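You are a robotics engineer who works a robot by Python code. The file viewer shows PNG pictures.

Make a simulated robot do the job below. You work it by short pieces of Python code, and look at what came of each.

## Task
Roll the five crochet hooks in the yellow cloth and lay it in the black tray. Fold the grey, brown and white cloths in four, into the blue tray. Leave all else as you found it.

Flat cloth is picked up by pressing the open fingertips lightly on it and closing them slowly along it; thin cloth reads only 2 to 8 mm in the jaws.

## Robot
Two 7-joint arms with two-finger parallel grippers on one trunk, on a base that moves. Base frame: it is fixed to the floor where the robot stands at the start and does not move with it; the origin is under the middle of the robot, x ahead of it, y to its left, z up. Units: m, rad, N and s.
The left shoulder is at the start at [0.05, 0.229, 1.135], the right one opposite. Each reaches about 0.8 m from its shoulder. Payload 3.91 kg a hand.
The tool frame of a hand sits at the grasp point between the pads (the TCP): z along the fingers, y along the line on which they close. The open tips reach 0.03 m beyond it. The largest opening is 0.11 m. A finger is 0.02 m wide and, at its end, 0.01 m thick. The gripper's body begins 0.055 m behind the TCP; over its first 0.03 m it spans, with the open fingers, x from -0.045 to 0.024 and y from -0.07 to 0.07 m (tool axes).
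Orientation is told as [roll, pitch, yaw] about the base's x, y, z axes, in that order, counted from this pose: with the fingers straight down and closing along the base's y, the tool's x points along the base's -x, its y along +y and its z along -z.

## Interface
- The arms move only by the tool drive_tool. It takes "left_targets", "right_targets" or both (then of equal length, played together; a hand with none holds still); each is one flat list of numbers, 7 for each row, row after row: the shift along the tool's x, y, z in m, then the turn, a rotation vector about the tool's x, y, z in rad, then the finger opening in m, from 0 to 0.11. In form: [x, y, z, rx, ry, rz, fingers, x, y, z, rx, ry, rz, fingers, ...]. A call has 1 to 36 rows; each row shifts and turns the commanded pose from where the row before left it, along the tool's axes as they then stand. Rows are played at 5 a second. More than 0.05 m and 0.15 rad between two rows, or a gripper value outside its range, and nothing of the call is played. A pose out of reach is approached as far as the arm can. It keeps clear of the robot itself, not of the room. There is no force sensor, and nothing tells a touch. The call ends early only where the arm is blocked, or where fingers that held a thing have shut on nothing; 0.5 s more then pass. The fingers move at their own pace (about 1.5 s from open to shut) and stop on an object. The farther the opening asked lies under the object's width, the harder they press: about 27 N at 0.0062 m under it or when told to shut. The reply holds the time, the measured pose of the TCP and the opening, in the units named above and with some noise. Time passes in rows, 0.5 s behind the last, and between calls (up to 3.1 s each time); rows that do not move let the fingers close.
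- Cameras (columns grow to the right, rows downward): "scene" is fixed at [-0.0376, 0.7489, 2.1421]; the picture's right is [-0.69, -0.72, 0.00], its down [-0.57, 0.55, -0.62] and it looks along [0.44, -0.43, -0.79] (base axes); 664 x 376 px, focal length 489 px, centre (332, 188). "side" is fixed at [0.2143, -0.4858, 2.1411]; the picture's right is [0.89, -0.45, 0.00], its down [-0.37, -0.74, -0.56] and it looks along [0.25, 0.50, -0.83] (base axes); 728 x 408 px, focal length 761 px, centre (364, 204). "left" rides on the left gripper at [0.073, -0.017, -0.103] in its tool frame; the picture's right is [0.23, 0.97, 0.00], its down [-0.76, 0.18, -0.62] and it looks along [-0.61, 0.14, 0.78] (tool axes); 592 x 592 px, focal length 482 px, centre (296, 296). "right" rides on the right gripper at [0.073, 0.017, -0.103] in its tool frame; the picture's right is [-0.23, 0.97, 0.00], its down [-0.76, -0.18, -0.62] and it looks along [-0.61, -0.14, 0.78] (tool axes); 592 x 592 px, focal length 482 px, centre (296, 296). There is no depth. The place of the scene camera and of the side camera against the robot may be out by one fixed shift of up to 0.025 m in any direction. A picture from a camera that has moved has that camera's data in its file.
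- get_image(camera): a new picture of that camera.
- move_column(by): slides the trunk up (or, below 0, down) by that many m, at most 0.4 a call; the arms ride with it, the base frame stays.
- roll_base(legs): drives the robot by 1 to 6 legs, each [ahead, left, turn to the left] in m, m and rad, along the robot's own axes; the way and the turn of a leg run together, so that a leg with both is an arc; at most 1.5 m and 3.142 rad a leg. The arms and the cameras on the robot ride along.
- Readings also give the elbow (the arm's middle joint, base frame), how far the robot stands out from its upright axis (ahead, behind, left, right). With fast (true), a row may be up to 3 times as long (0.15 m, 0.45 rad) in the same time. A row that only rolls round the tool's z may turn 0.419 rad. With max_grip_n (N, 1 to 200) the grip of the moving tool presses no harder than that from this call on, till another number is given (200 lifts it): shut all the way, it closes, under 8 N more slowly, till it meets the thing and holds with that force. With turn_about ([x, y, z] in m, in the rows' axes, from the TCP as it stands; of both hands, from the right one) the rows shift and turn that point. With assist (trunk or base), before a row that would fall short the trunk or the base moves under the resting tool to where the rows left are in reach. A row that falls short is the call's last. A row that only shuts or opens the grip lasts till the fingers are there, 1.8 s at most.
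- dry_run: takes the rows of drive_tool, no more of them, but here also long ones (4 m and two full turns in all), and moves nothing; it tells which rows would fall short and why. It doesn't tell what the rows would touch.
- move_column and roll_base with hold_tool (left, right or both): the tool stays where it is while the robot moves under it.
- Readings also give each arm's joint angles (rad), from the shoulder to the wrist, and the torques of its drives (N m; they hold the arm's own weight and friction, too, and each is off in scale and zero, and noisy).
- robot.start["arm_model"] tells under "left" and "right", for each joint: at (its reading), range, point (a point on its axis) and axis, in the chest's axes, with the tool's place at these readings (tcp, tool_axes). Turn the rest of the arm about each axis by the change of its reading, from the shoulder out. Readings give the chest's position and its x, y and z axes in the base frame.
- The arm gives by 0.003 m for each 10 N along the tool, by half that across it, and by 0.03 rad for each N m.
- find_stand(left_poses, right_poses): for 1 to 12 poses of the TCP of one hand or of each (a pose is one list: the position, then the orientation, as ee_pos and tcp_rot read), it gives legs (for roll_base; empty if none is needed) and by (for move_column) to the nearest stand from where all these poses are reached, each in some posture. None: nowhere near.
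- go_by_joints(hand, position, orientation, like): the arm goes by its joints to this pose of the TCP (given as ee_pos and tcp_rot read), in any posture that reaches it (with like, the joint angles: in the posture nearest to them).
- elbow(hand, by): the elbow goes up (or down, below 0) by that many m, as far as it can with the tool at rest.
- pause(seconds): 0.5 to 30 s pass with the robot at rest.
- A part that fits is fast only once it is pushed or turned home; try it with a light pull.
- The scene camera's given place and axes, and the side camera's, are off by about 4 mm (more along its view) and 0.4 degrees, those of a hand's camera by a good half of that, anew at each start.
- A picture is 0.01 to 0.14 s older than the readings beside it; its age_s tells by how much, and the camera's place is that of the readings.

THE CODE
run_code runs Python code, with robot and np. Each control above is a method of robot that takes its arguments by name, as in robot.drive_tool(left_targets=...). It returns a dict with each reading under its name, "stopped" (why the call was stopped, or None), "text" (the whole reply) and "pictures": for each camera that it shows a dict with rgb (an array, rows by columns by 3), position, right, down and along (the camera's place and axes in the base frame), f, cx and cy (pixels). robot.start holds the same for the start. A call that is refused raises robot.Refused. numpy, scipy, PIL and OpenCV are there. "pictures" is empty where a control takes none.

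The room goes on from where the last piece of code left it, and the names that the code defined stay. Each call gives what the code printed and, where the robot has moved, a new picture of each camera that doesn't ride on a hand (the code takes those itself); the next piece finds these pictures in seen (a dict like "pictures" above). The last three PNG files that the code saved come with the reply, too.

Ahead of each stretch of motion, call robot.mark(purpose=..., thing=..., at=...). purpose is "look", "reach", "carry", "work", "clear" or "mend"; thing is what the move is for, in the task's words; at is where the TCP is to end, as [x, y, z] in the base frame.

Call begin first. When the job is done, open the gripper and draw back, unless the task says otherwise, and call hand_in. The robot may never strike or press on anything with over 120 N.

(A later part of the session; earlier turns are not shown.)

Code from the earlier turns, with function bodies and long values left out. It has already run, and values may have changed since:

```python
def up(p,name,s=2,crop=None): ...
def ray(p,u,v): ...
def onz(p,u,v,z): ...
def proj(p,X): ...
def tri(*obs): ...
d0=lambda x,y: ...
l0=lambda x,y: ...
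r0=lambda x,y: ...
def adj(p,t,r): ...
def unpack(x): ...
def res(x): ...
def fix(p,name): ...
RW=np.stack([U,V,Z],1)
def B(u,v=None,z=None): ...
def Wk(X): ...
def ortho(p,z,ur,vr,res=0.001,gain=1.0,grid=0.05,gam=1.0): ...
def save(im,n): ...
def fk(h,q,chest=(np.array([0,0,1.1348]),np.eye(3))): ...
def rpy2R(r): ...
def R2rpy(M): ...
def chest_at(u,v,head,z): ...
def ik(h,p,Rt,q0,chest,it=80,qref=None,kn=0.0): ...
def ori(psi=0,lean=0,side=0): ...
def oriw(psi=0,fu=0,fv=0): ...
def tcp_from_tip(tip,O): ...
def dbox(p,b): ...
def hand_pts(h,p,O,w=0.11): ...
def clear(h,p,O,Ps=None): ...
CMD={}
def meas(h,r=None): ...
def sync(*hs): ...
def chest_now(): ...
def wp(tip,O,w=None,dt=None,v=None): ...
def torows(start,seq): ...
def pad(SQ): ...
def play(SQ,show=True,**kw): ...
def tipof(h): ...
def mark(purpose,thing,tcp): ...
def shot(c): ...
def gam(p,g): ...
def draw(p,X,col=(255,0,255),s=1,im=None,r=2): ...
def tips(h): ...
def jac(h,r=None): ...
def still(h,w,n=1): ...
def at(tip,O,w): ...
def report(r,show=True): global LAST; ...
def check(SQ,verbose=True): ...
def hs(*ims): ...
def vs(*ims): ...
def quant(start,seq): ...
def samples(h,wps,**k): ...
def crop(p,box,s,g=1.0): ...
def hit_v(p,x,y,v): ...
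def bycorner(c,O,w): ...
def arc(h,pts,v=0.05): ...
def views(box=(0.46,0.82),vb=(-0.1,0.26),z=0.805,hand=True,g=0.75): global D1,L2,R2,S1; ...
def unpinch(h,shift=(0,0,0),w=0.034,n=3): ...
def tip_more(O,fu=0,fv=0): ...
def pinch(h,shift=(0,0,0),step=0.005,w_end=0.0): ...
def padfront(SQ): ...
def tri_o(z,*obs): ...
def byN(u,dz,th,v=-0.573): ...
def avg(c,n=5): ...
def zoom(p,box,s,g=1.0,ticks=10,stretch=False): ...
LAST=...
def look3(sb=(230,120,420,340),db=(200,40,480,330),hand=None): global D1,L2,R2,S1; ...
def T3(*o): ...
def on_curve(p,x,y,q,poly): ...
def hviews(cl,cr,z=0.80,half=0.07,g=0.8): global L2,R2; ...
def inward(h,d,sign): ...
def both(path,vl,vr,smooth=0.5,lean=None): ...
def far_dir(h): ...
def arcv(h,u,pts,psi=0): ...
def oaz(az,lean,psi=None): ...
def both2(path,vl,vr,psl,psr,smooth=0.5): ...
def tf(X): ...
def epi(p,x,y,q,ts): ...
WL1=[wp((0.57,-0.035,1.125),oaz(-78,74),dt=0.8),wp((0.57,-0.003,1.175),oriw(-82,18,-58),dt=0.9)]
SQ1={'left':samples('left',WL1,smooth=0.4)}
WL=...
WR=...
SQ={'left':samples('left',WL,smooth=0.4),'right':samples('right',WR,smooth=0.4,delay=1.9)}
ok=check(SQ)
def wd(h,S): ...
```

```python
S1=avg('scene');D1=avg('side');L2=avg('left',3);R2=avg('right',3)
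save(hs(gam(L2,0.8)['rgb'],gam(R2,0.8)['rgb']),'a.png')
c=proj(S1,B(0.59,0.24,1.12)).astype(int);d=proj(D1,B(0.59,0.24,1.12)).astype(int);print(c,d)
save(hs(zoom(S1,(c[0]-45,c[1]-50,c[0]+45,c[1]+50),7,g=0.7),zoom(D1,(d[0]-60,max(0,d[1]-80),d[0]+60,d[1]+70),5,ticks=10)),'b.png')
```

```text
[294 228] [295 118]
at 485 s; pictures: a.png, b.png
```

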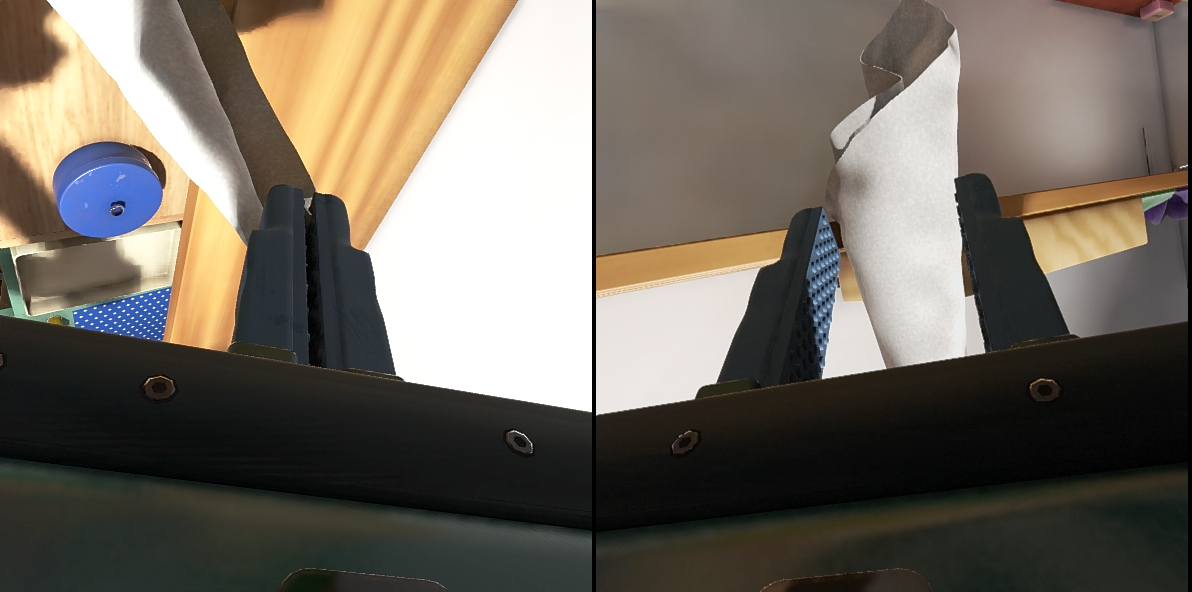

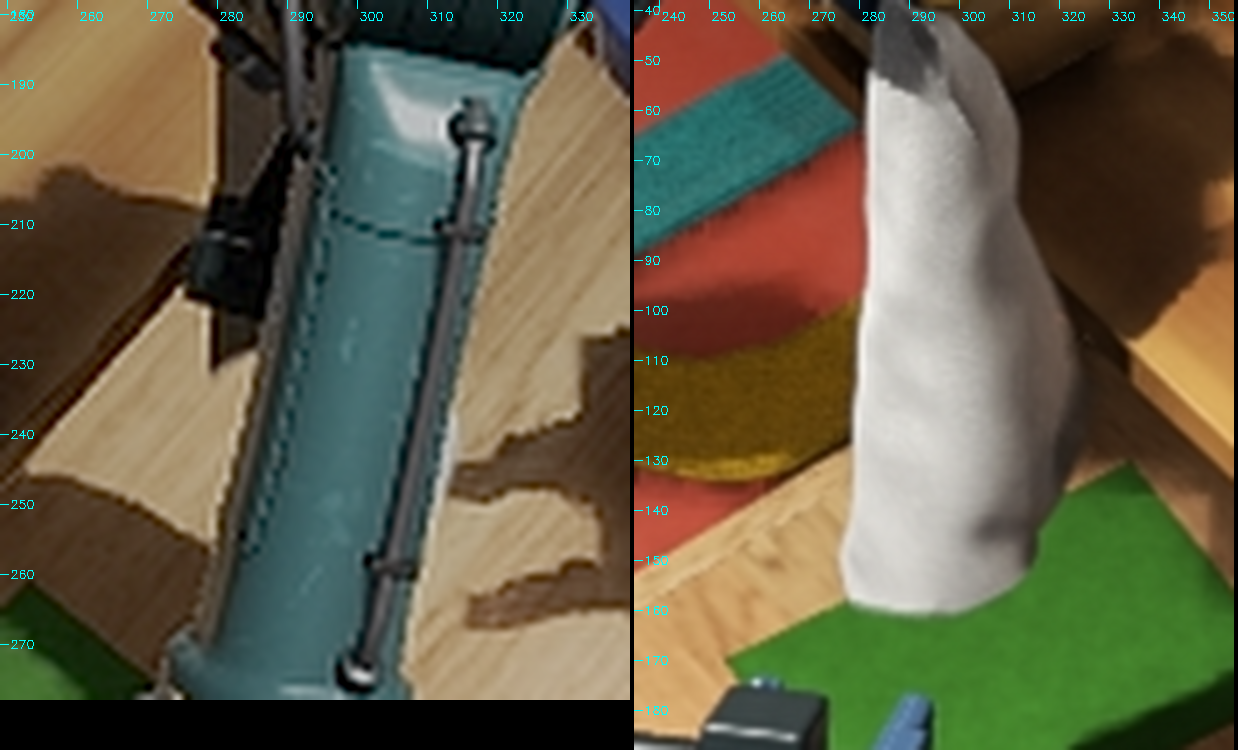

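```python
R2=avg('right',6)
save(zoom(R2,(200,0,400,260),5,g=1.0,ticks=10,stretch=True),'a.png')
for pt in [(279,231)]:
    print(epi(S1,*pt,R2,np.arange(1.15,1.36,0.02)))
print(epi(R2,239,150,D1,np.arange(0.18,0.32,0.02)))
print(epi(R2,360,30,D1,np.arange(0.2,0.36,0.02)))
```

```text
[([0.588, 0.296, 1.185], [403.5, 299.3]), ([0.596, 0.289, 1.168], [383.0, 278.1]), ([0.604, 0.281, 1.151], [362.5, 257.0]), ([0.612, 0.273, 1.134], [342.1, 235.9]), ([0.62, 0.265, 1.118], [321.7, 214.9]), ([0.627, 0.257, 1.101], [301.3, 194.0]), ([0.635, 0.25, 1.084], [281.1, 173.1]), ([0.643, 0.242, 1.068], [260.9, 152.2]), ([0.651, 0.234, 1.051], [240.7, 131.4]), ([0.659, 0.226, 1.034], [220.6, 110.7]), ([0.666, 0.218, 1.018], [200.6, 90.0])]
[([0.511, 0.147, 1.098], [292.1, 181.7]), ([0.528, 0.156, 1.094], [296.7, 174.5]), ([0.544, 0.166, 1.09], [301.3, 167.4]), ([0.561, 0.176, 1.086], [305.7, 160.5]), ([0.578, 0.186, 1.082], [310.1, 153.7]), ([0.595, 0.196, 1.077], [314.3, 147.0]), ([0.612, 0.206, 1.073], [318.5, 140.5]), ([0.628, 0.216, 1.069], [322.6, 134.1])]
[([0.487, 0.192, 1.064], [267.3, 183.8]), ([0.5, 0.206, 1.057], [269.1, 177.7]), ([0.513, 0.219, 1.049], [271.0, 171.7]), ([0.526, 0.233, 1.042], [272.8, 165.8]), ([0.539, 0.247, 1.035], [274.5, 160.1]), ([0.551, 0.26, 1.028], [276.2, 154.6]), ([0.564, 0.274, 1.021], [277.9, 149.1]), ([0.577, 0.287, 1.013], [279.5, 143.8])]
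at 485 s; pictures: a.png
```

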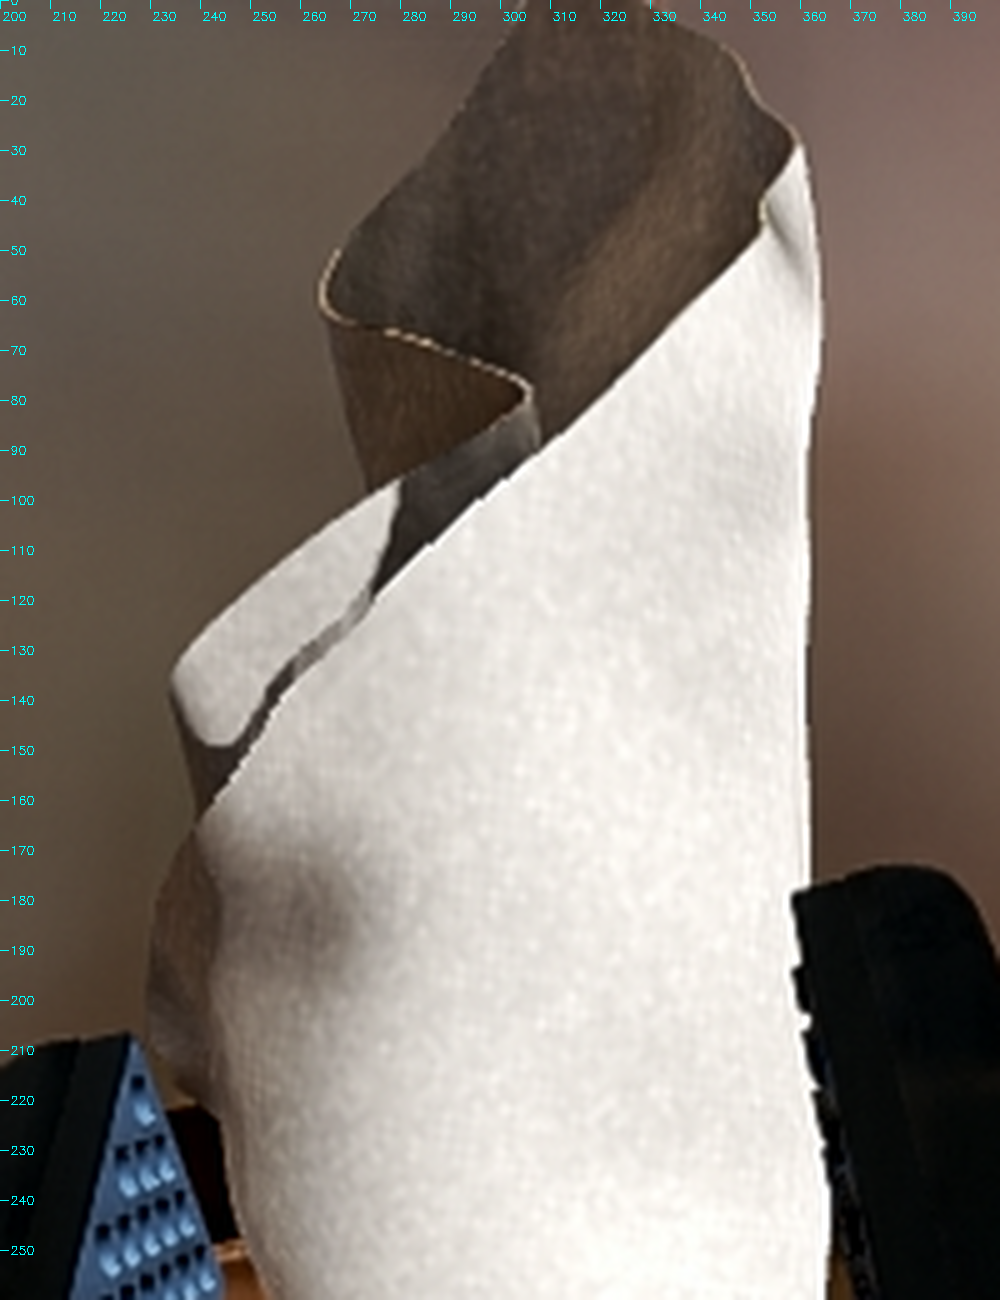

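```python
WL=[wp((0.592,0.247,1.30),oriw(-140,17,-25),dt=1.4),wp((0.595,0.252,1.30),oriw(-192,0,-26),dt=1.5)]
SQ={'left':samples('left',WL,smooth=0.6)}
ok=check(SQ);print(ok,wd('left',SQ['left']))
if ok:
    mark('mend','white cloth',SQ['left'][-1][0])
    r=play(SQ)
```

```text
left 18 rows; step [0.002 0.117] ikerr 0.0012 clear ('wood', 0.162, 15) q [ 2.2   0.64 -1.34  1.13  2.24 -1.99 -2.46]
hands apart (0.169, 0) | every row is in reach
True [0.443, 0.453, 0.471, 0.491, 0.511, 0.531]
t 489.1 stopped: None | chest [0.154 0.071 1.135]
  left tip [0.5948 0.2502 1.2996] err [-0.4 -1.8 -0.4] rot 0.005 w 0.0018 elbow [0.42 0.47 1.29] q [ 2.16  0.63 -1.28  1.14  2.2  -2.   -2.44] tq [12.21, -2.54, 4.17, -0.93] ('wood', 0.162)
  right tip [0.4829 0.1451 1.1265] err [-2.   0.1  1.5] rot 0.002 w 0.0397 elbow [ 0.44 -0.26  1.31] q [ 2.22  0.39 -1.57  2.42  1.1  -1.13  1.63] tq [8.16, 0.37, 4.86, -3.95] ('shelf', 0.181)
at 489 s; pictures: scene, side
```

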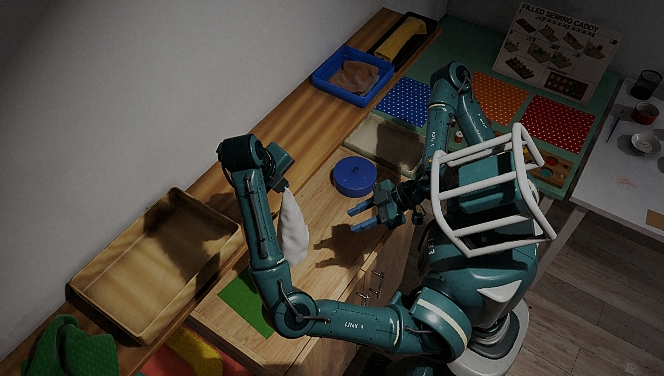

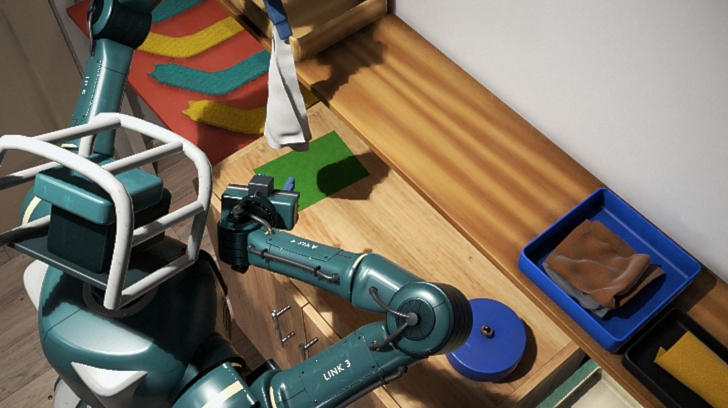

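```python
S1=avg('scene');D1=avg('side');L2=avg('left',3);R2=avg('right',5)
save(hs(gam(L2,0.8)['rgb'],gam(R2,0.8)['rgb']),'a.png')
save(hs(zoom(R2,(200,0,420,300),3.5,g=1.0,ticks=10,stretch=True),zoom(D1,(245,30,345,200),6,ticks=10)),'b.png')
save(zoom(S1,(260,170,350,280),7,g=0.7),'c.png')
```

```text
at 489 s; pictures: a.png, b.png, c.png
```

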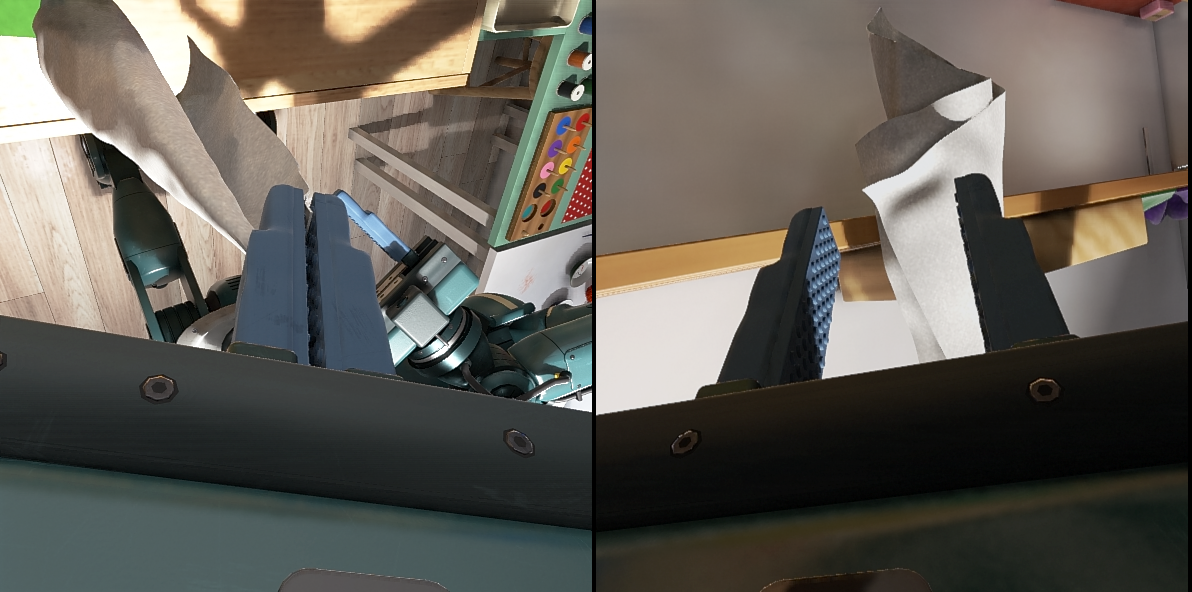

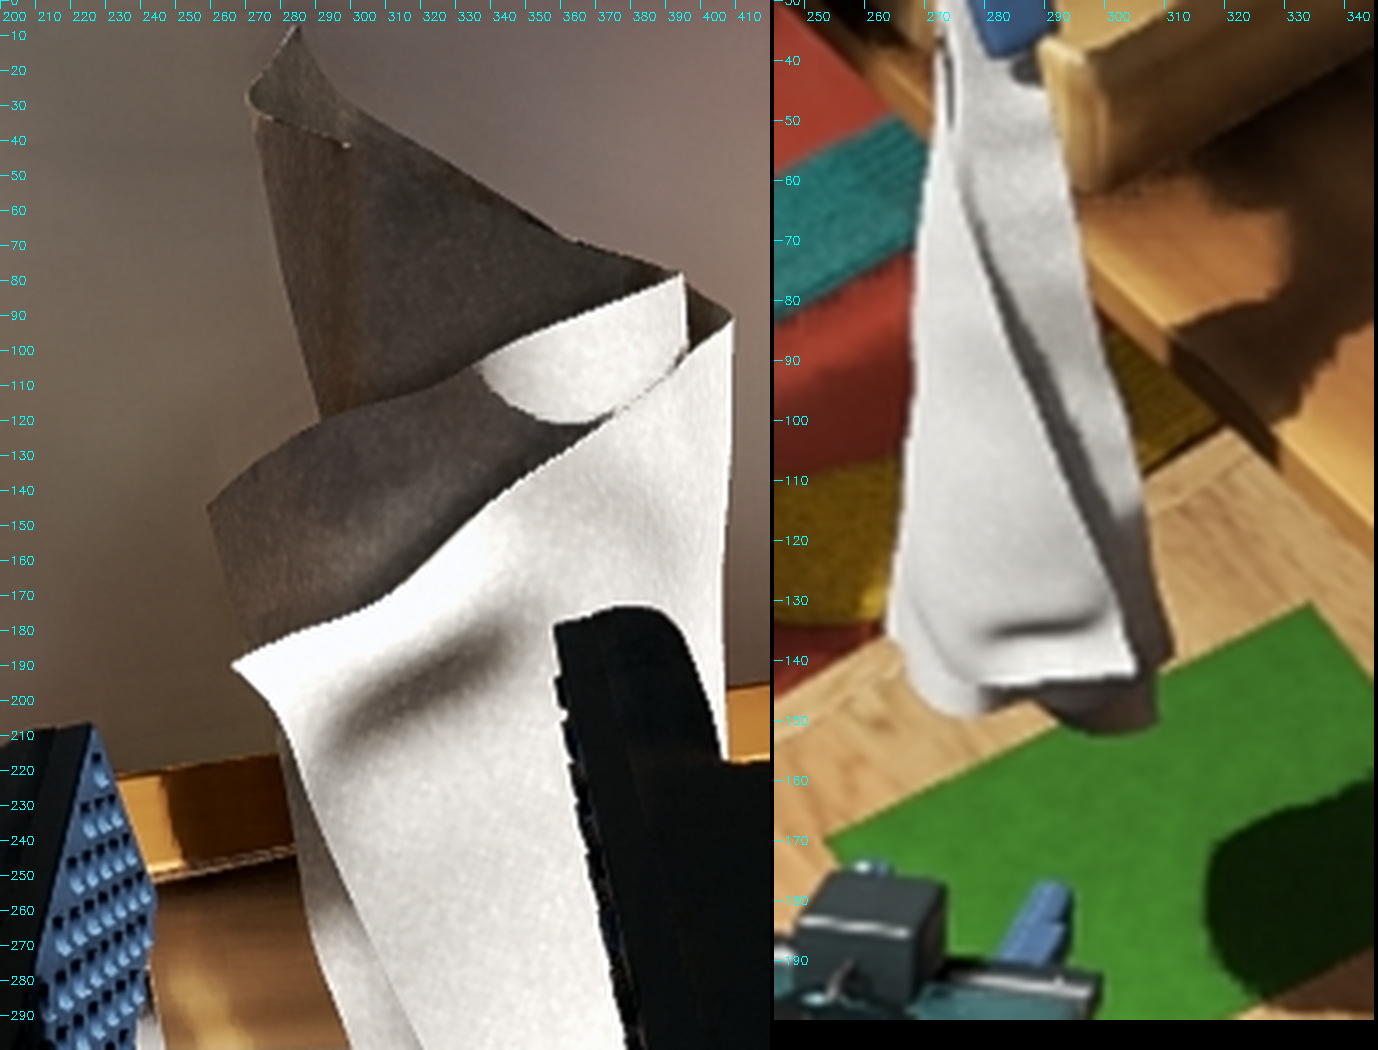

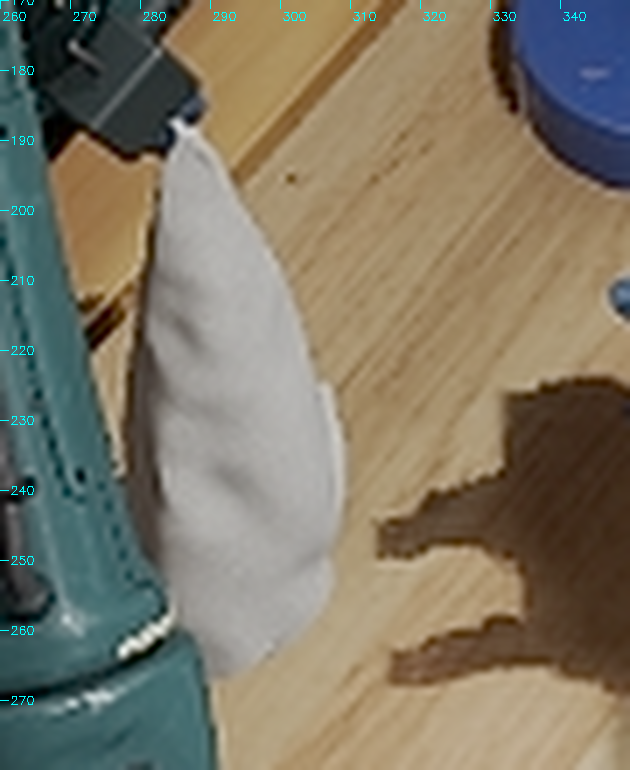

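```python
print('F',T3((R2,266,190),(D1,305.5,142.5)))
print('K',T3((R2,259,145),(D1,311.5,139)))
print('K left',T3((R2,259,145),(L2,188,35)),'F left',T3((R2,266,190),(L2,188,35)))
poly=[(305.5,142.5),(295,143),(285,143.5),(278,145),(274,148),(268,146),(264,137)]
for pt in [(280,183),(295,178),(312,168),(330,152),(350,135),(370,121),(390,107)]:
    print(pt,on_curve(R2,*pt,D1,poly))
poly=[(305.5,142.5),(302,130),(296,115),(289,97),(280,75),(275,58)]
for pt in [(275,198),(283,213),(290,232),(300,258),(315,292)]:
    print('edge up',pt,on_curve(R2,*pt,D1,poly))
poly=[(311.5,139),(308,122),(303,103),(297,80),(292,55)]
for pt in [(266,175),(281,225),(286,255),(298,292)]:
    print('K edge up',pt,on_curve(R2,*pt,D1,poly))
print(epi(R2,300,118,D1,np.arange(0.22,0.30,0.01)))
save(zoom(L2,(20,0,330,260),3.5,g=1.0,ticks=20),'a.png')
```

```text
F (array([0.5773, 0.1971, 1.1033]), [0.0003, 0.0003])
K (array([0.6041, 0.2167, 1.073 ]), [0.0005, 0.0005])
K left (array([0.607 , 0.2176, 1.0722]), [0.0004, 0.0004]) F left (array([0.6128, 0.2224, 1.0977]), [0.0018, 0.0018])
(280, 183) (array([0.5714, 0.2031, 1.1014]), 0.0)
(295, 178) (array([0.5649, 0.2085, 1.1007]), 0.0)
(312, 168) (array([0.5587, 0.2158, 1.0975]), 0.1)
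(330, 152) (array([0.5542, 0.2259, 1.091 ]), 0.0)
(350, 135) (array([0.547 , 0.2351, 1.0847]), 0.1)
(370, 121) (array([0.5351, 0.2389, 1.0814]), 0.1)
(390, 107) (array([0.5332, 0.2528, 1.0752]), 0.0)
edge up (275, 198) (array([0.5802, 0.204 , 1.1077]), 0.1)
edge up (283, 213) (array([0.581 , 0.2078, 1.1162]), 0.1)
edge up (290, 232) (array([0.5796, 0.209 , 1.1271]), 0.1)
edge up (300, 258) (array([0.5773, 0.2107, 1.1422]), 0.1)
edge up (315, 292) (array([0.5753, 0.2148, 1.1624]), 0.2)
K edge up (266, 175) (array([0.6016, 0.2152, 1.0911]), 0.2)
K edge up (281, 225) (array([0.6001, 0.2177, 1.1213]), 0.1)
K edge up (286, 255) (array([0.5965, 0.2147, 1.1393]), 0.1)
K edge up (298, 292) (array([0.5948, 0.2168, 1.1621]), 0.1)
[([0.527, 0.189, 1.082], [285.8, 167.2]), ([0.534, 0.195, 1.08], [287.4, 163.8]), ([0.542, 0.201, 1.077], [288.9, 160.3]), ([0.55, 0.207, 1.075], [290.5, 156.9]), ([0.557, 0.213, 1.072], [292.0, 153.6]), ([0.565, 0.219, 1.07], [293.6, 150.3]), ([0.572, 0.225, 1.068], [295.1, 147.0]), ([0.58, 0.231, 1.065], [296.6, 143.7])]
at 489 s; pictures: a.png
```

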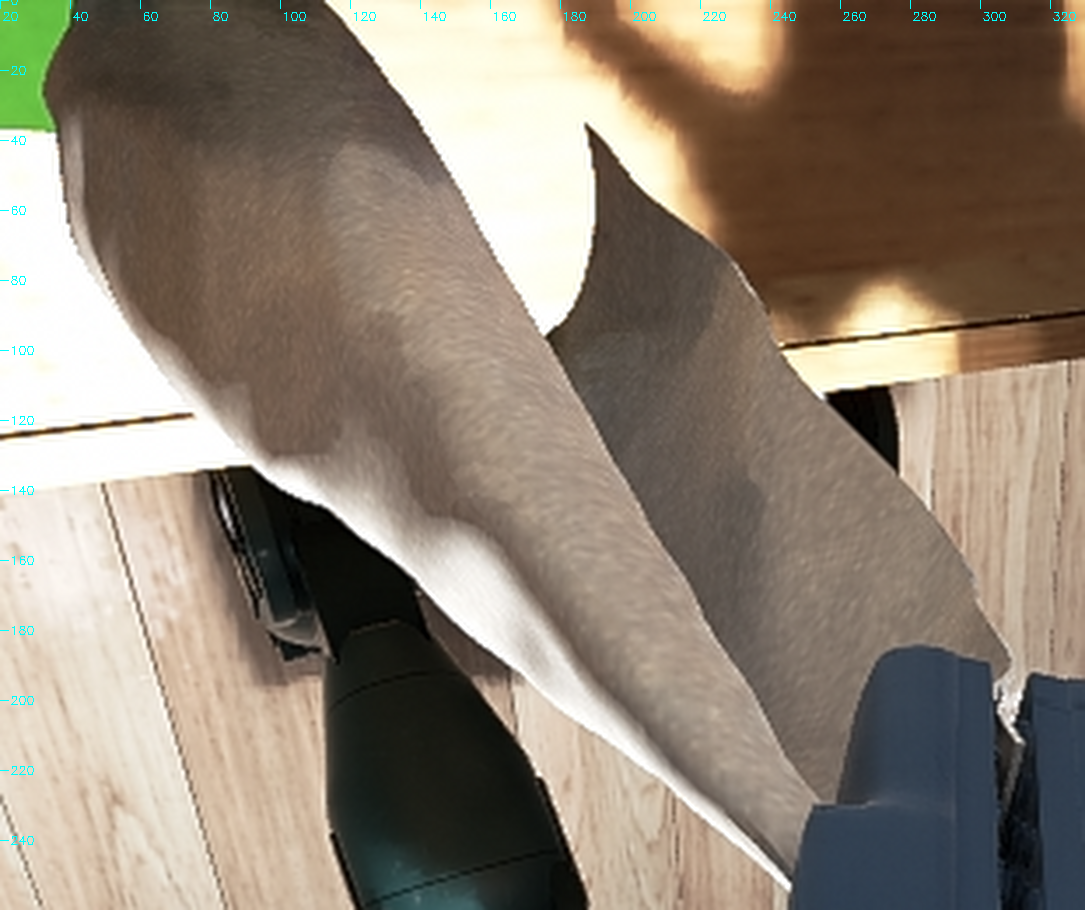

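```python
print([ (j['range']) for j in robot.start['arm_model']['left']['joints']] if 'joints' in robot.start['arm_model']['left'] else robot.start['arm_model']['left'].keys())
WL=[wp((0.586,0.252,1.30),oriw(-206,-3,-26),dt=1.0)]
WR=[wp((0.515,0.135,1.122),oaz(65,67),0.04,dt=0.9),wp((0.546,0.160,1.120),oaz(88,77),0.04,dt=1.0)]
SQ={'left':samples('left',WL,smooth=0.5),'right':samples('right',WR,smooth=0.5)}
ok=check(SQ);print(ok,wd('left',SQ['left']),wd('right',SQ['right']))
```

```text
dict_keys(['at', 'range', 'point', 'axis', 'slides', 'tcp', 'tool_axes'])
left 12 rows; step [0.001 0.043] ikerr 0.0011 clear ('wood', 0.162, 0) q [ 2.25  0.64 -1.44  1.13  2.33 -1.99 -2.72]
right 12 rows; step [0.009 0.096] ikerr 0.0002 clear ('shelf', 0.042, 11) q [ 2.25  0.53 -2.24  2.05  1.05  0.39  0.85]
hands apart (0.244, 0) | every row is in reach
True [0.536, 0.536, 0.537] [0.25, 0.248, 0.28, 0.334]
at 489 s; pictures: scene, side
```

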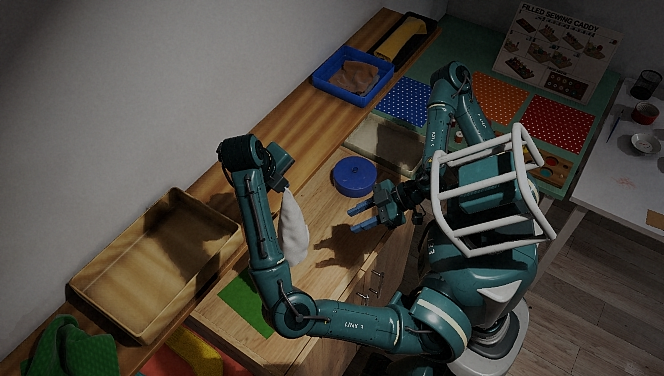

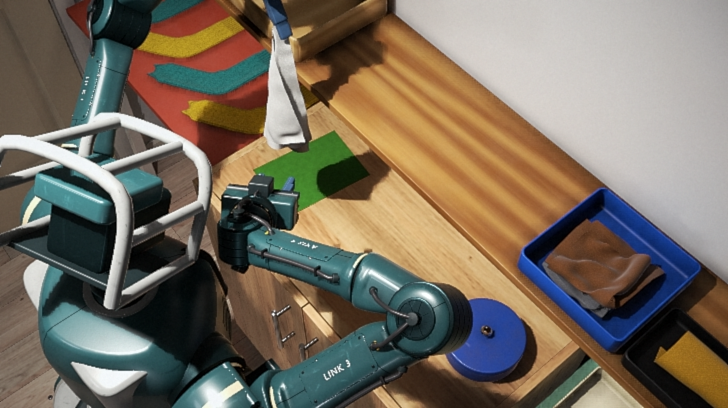

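```python
print(robot.start['arm_model']['left']['range'],robot.start['arm_model']['right']['range'])
q=np.array(LAST['right_joint angles'])
for p,O,w in SQ['right']:
    q,e,Ps=ik('right',B(p),RW@O,q,chest_now(),it=30);print(q.round(2))
```

```text
[[-1.15192, 2.96706], [-0.40143, 2.56563], [-2.56563, 2.56563], [0.03491, 2.51327], [-2.86234, 2.86234], [-2.00713, 2.00713], [-3.00197, 3.00197]] [[-1.15192, 2.96706], [-0.40143, 2.56563], [-2.56563, 2.56563], [0.03491, 2.51327], [-2.86234, 2.86234], [-2.00713, 2.00713], [-3.00197, 3.00197]]
[ 2.21  0.41 -1.58  2.43  1.07 -1.11  1.61]
[ 2.18  0.46 -1.6   2.44  1.02 -1.04  1.56]
[ 2.13  0.53 -1.62  2.44  0.97 -0.93  1.46]
[ 2.08  0.61 -1.65  2.44  0.93 -0.8   1.35]
[ 2.04  0.68 -1.68  2.41  0.91 -0.66  1.23]
[ 2.02  0.72 -1.72  2.37  0.93 -0.51  1.11]
[ 2.02  0.73 -1.78  2.32  0.97 -0.36  0.99]
[ 2.06  0.71 -1.87  2.26  1.05 -0.18  0.87]
[ 2.17  0.65 -2.04  2.19  1.13  0.05  0.78]
[ 2.25  0.58 -2.18  2.11  1.11  0.26  0.8 ]
[ 2.25  0.54 -2.23  2.07  1.07  0.36  0.84]
[ 2.25  0.53 -2.24  2.05  1.05  0.39  0.85]
at 489 s; pictures: none, as the robot has not moved
```

```python
WR=[wp((0.515,0.135,1.122),oaz(65,65),0.04,dt=1.0),wp((0.546,0.160,1.122),oaz(87,73),0.04,dt=1.1)]
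SQ={'left':samples('left',WL,smooth=0.5),'right':samples('right',WR,smooth=0.5)}
ok=check(SQ);print(ok)
if ok:
    mark('mend','white cloth',SQ['right'][-1][0])
    r=play(SQ)
```

```text
left 13 rows; step [0.001 0.043] ikerr 0.0011 clear ('wood', 0.162, 0) q [ 2.25  0.64 -1.44  1.13  2.33 -1.99 -2.72]
right 13 rows; step [0.008 0.084] ikerr 0.0002 clear ('shelf', 0.044, 12) q [ 2.4   0.44 -2.36  2.05  1.14  0.45  0.86]
hands apart (0.244, 0) | every row is in reach
True
t 492.4 stopped: None | chest [0.154 0.071 1.135]
  left tip [0.5857 0.251  1.3001] err [-0.4 -1.1  0.2] rot 0.006 w 0.0018 elbow [0.41 0.47 1.29] q [ 2.21  0.63 -1.37  1.13  2.29 -2.01 -2.69] tq [11.06, -2.01, 4.27, -0.96] ('wood', 0.163)
  right tip [0.5439 0.1601 1.1235] err [-2.   0.   1.4] rot 0.006 w 0.0397 elbow [ 0.41 -0.28  1.33] q [ 2.4   0.45 -2.34  2.05  1.13  0.43  0.87] tq [9.96, -0.13, 5.79, -3.55] ('shelf', 0.046)
at 492 s; pictures: scene, side
```

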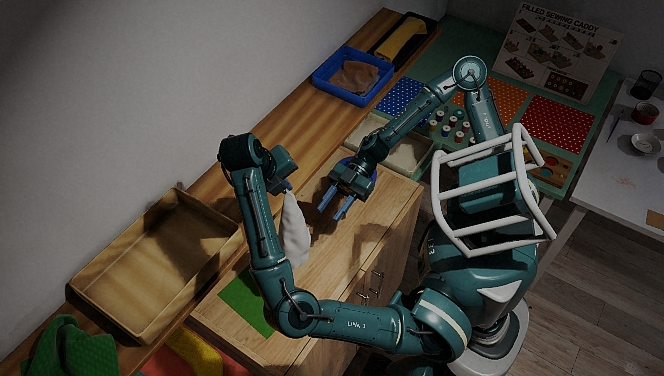

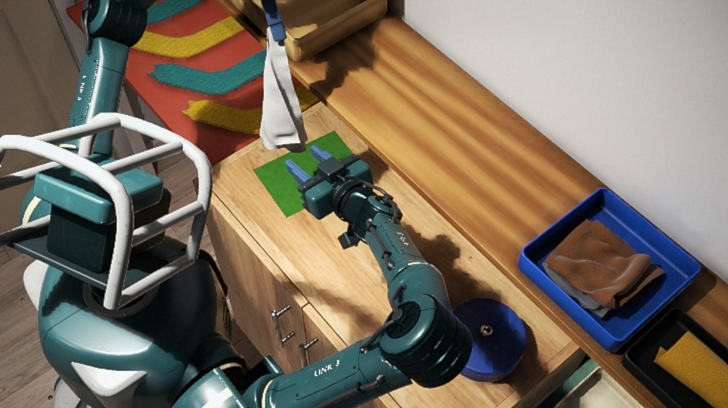

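```python
S1=avg('scene');D1=avg('side');L2=avg('left',3);R2=avg('right',5)
save(hs(gam(L2,0.8)['rgb'],gam(R2,0.8)['rgb']),'a.png')
save(hs(zoom(R2,(200,0,440,300),3.5,g=1.0,ticks=10,stretch=True),zoom(D1,(240,30,340,200),6,ticks=10)),'b.png')
save(zoom(S1,(265,170,355,280),7,g=0.7),'c.png')
```

```text
at 492 s; pictures: a.png, b.png, c.png
```

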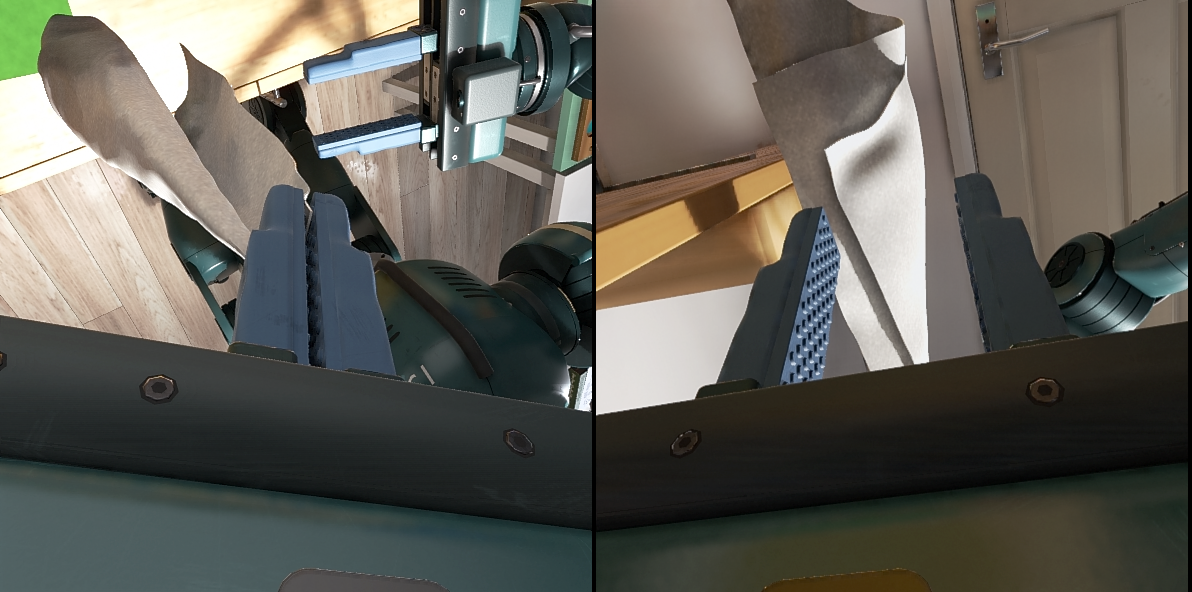

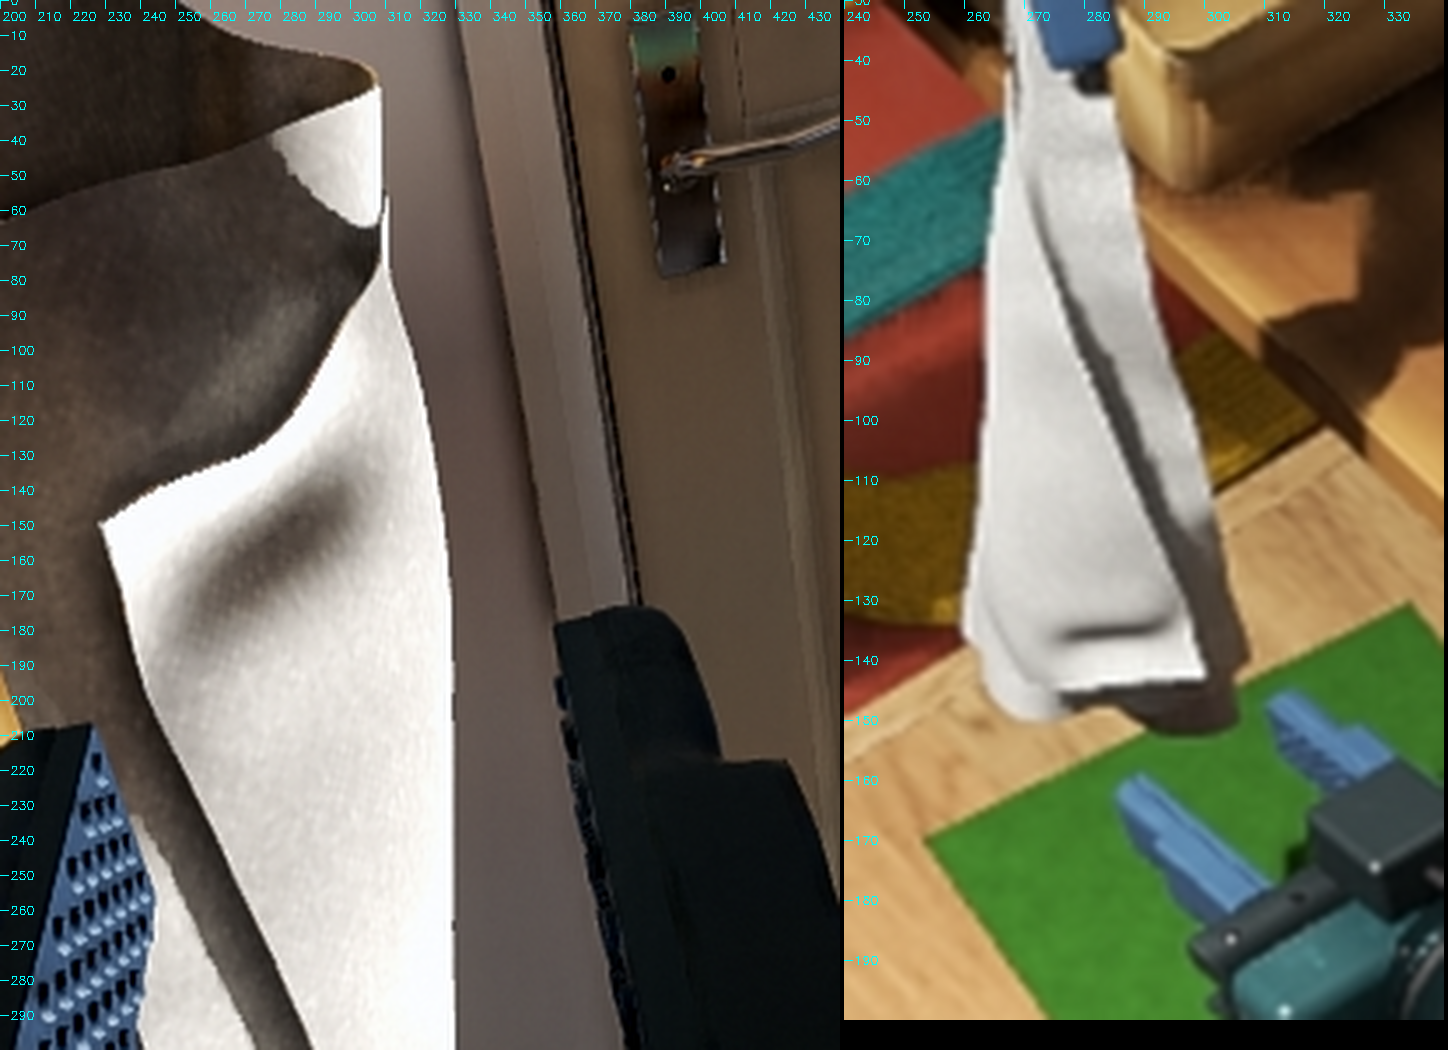

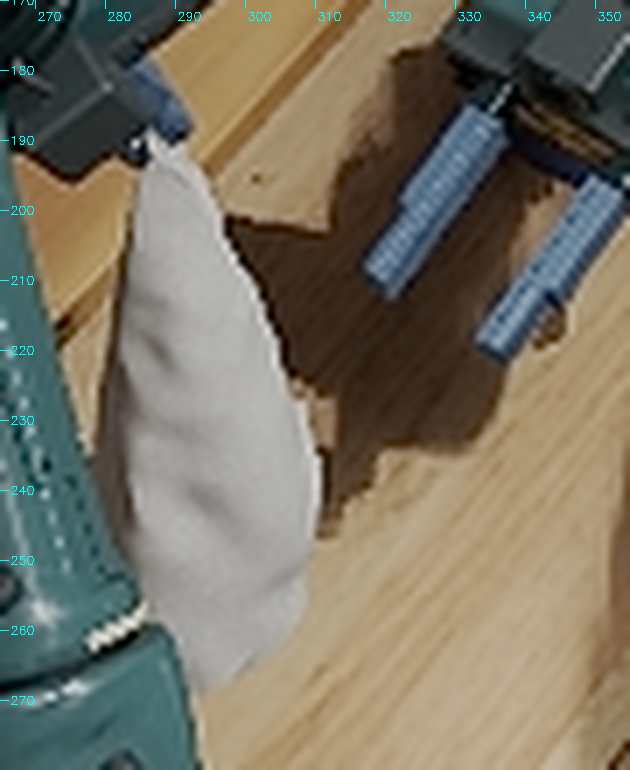

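```python
O=meas('right')[1];tip=meas('right')[0]+0.03*O[:,2]
X,e=T3((R2,228,149.5),(D1,300.3,143));F=X;print('F',X,e,tf(X))
X,e=T3((R2,157,83),(D1,307.6,140));print('K',X,e,tf(X))
poly=[(300.3,143),(290,144),(280,144.6),(275,146),(273,148),(267,141),(262,130)]
for pt in [(245,138),(262,132),(277,126),(290,107),(303,86)]:
    X,e=on_curve(R2,*pt,D1,poly);print('low',pt,X,e,tf(X))
poly=[(300.3,143),(297,132),(291,116),(283,97),(274,75),(270,58)]
for pt in [(234,168),(238,190),(246,208),(262,242),(285,290)]:
    X,e=on_curve(R2,*pt,D1,poly);print('up',pt,X,e,tf(X))
poly=[(307.6,140),(303,122),(298,103),(292,80),(287,55)]
for pt in [(175,125),(195,170),(205,200),(243,300)]:
    X,e=on_curve(R2,*pt,D1,poly);print('K up',pt,X,e,tf(X))
```

```text
F [0.5708 0.2028 1.1017] [0.0004, 0.0004] [ 0.0083 -0.0246  0.0485]
K [0.5979 0.2209 1.0713] [0.0001, 0.0001] [ 0.0319 -0.0506  0.0759]
low (245, 138) [0.5649 0.2089 1.0993] 0.1 [ 0.0089 -0.0184  0.0547]
low (262, 132) [0.5585 0.2133 1.0986] 0.0 [ 0.0084 -0.0118  0.0588]
low (277, 126) [0.5529 0.2184 1.0978] 0.2 [ 0.0077 -0.0059  0.0636]
low (290, 107) [0.5473 0.2273 1.0919] 0.2 [0.0109 0.0001 0.0736]
low (303, 86) [0.5412 0.2369 1.0848] 0.1 [0.015  0.0067 0.0845]
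up (234, 168) [0.5727 0.2104 1.1097] 0.0 [-0.0016 -0.0262  0.0535]
up (238, 190) [0.5783 0.2285 1.121 ] 0.1 [-0.0177 -0.0309  0.0679]
up (246, 208) [0.577  0.2296 1.1298] 0.1 [-0.0264 -0.0296  0.0663]
up (262, 242) [0.5721 0.2234 1.1454] 0.0 [-0.0395 -0.025   0.0556]
up (285, 290) [0.565  0.2152 1.1673] 0.1 [-0.058  -0.0185  0.0411]
K up (175, 125) [0.5953 0.2197 1.0885] 0.1 [ 0.0158 -0.0482  0.0697]
K up (195, 170) [0.5895 0.2118 1.1073] 0.1 [ 0.0001 -0.0428  0.0564]
K up (205, 200) [0.5914 0.2192 1.1211] 0.0 [-0.0152 -0.0444  0.0596]
K up (243, 300) [0.5904 0.2298 1.1744] 0.0 [-0.0693 -0.0431  0.0543]
at 492 s; pictures: none, as the robot has not moved
```

```python
Og=oaz(88,75)
g=np.array([0.565,0.2225,1.1072])
W=[wp(g-0.032*Og[:,2],Og,0.036,dt=0.7),wp(g,Og,0.036,dt=0.8)]
SQ={'right':samples('right',W,smooth=0.3)}
ok=check(SQ);print(ok)
if ok:
    mark('mend','white cloth',SQ['right'][-1][0])
    r=play(SQ)
    R2=avg('right',3);D1=avg('side',3);L2=shot('left')
    save(hs(zoom(R2,(180,60,400,340),3.5,g=1.0,ticks=20,stretch=True),zoom(D1,(250,90,340,180),8,ticks=10)),'b.png')
```

```text
right 9 rows; step [0.011 0.011] ikerr 0.0002 clear ('shelf', 0.023, 6) q [ 2.21  0.3  -2.22  1.88  1.21  0.38  0.78]
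hands apart (0.243, 8) | every row is in reach
True
t 494.5 stopped: None | chest [0.154 0.071 1.136]
  left tip [0.5858 0.2509 1.2999] err [-0.2 -1.1 -0. ] rot 0.003 w 0.0018 elbow [0.41 0.47 1.29] q [ 2.21  0.64 -1.37  1.13  2.29 -2.01 -2.69] tq [11.39, -2.46, 4.2, -1.15] ('wood', 0.163)
  right tip [0.5624 0.2232 1.1087] err [-2.6  0.7  1.5] rot 0.007 w 0.0366 elbow [ 0.46 -0.24  1.29] q [ 2.16  0.33 -2.15  1.89  1.12  0.32  0.83] tq [11.62, 0.16, 6.63, -3.61] ('shelf', 0.026)
at 495 s; pictures: scene, side, b.png
```

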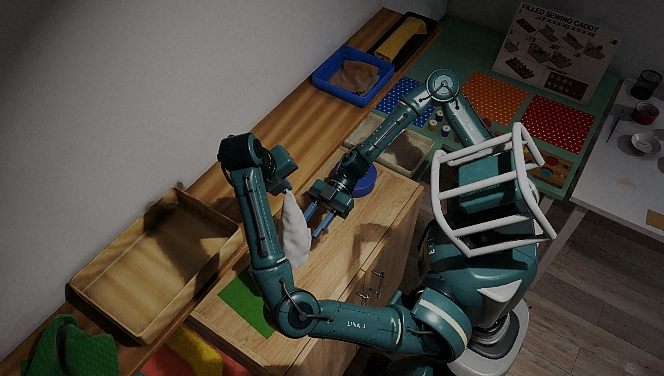

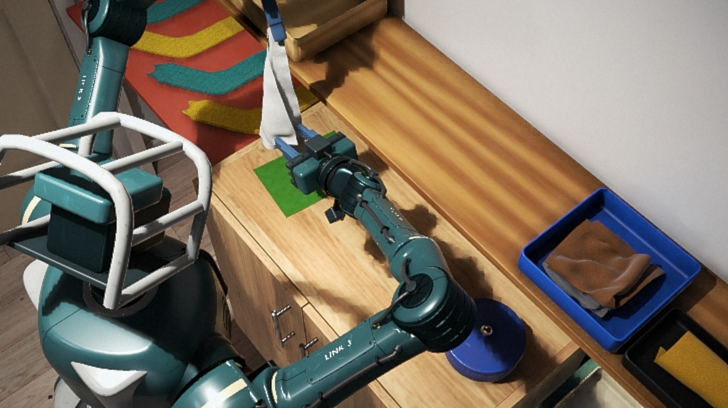

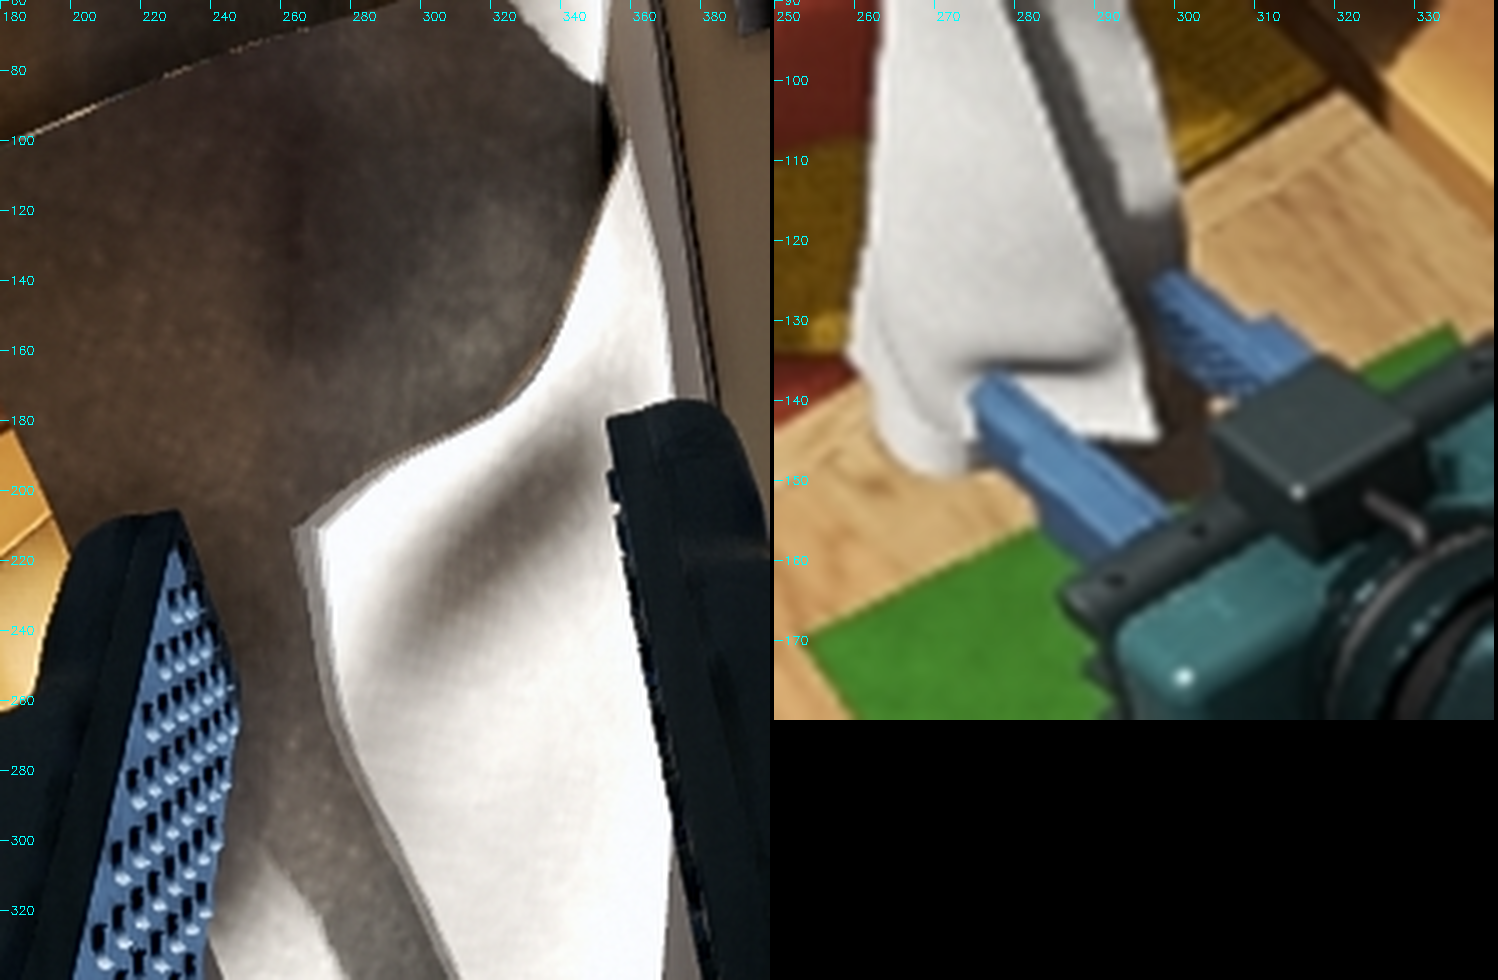

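```python
R2=avg('right',3);D1=avg('side',3);L2=shot('left')
save(hs(zoom(R2,(180,60,400,340),3.5,g=1.0,ticks=20,stretch=True),zoom(D1,(250,90,340,180),8,ticks=10)),'b.png')
O=meas('right')[1];tip=meas('right')[0]+0.03*O[:,2]
X,e=T3((R2,268,211),(D1,298,145));print('F',X,e,tf(X))
save(gam(L2,0.8)['rgb'][:330],'a.png')
```

```text
F [0.5657 0.2024 1.1007] [0.0007, 0.0007] [ 0.0131 -0.0039 -0.0179]
at 495 s; pictures: b.png, a.png
```

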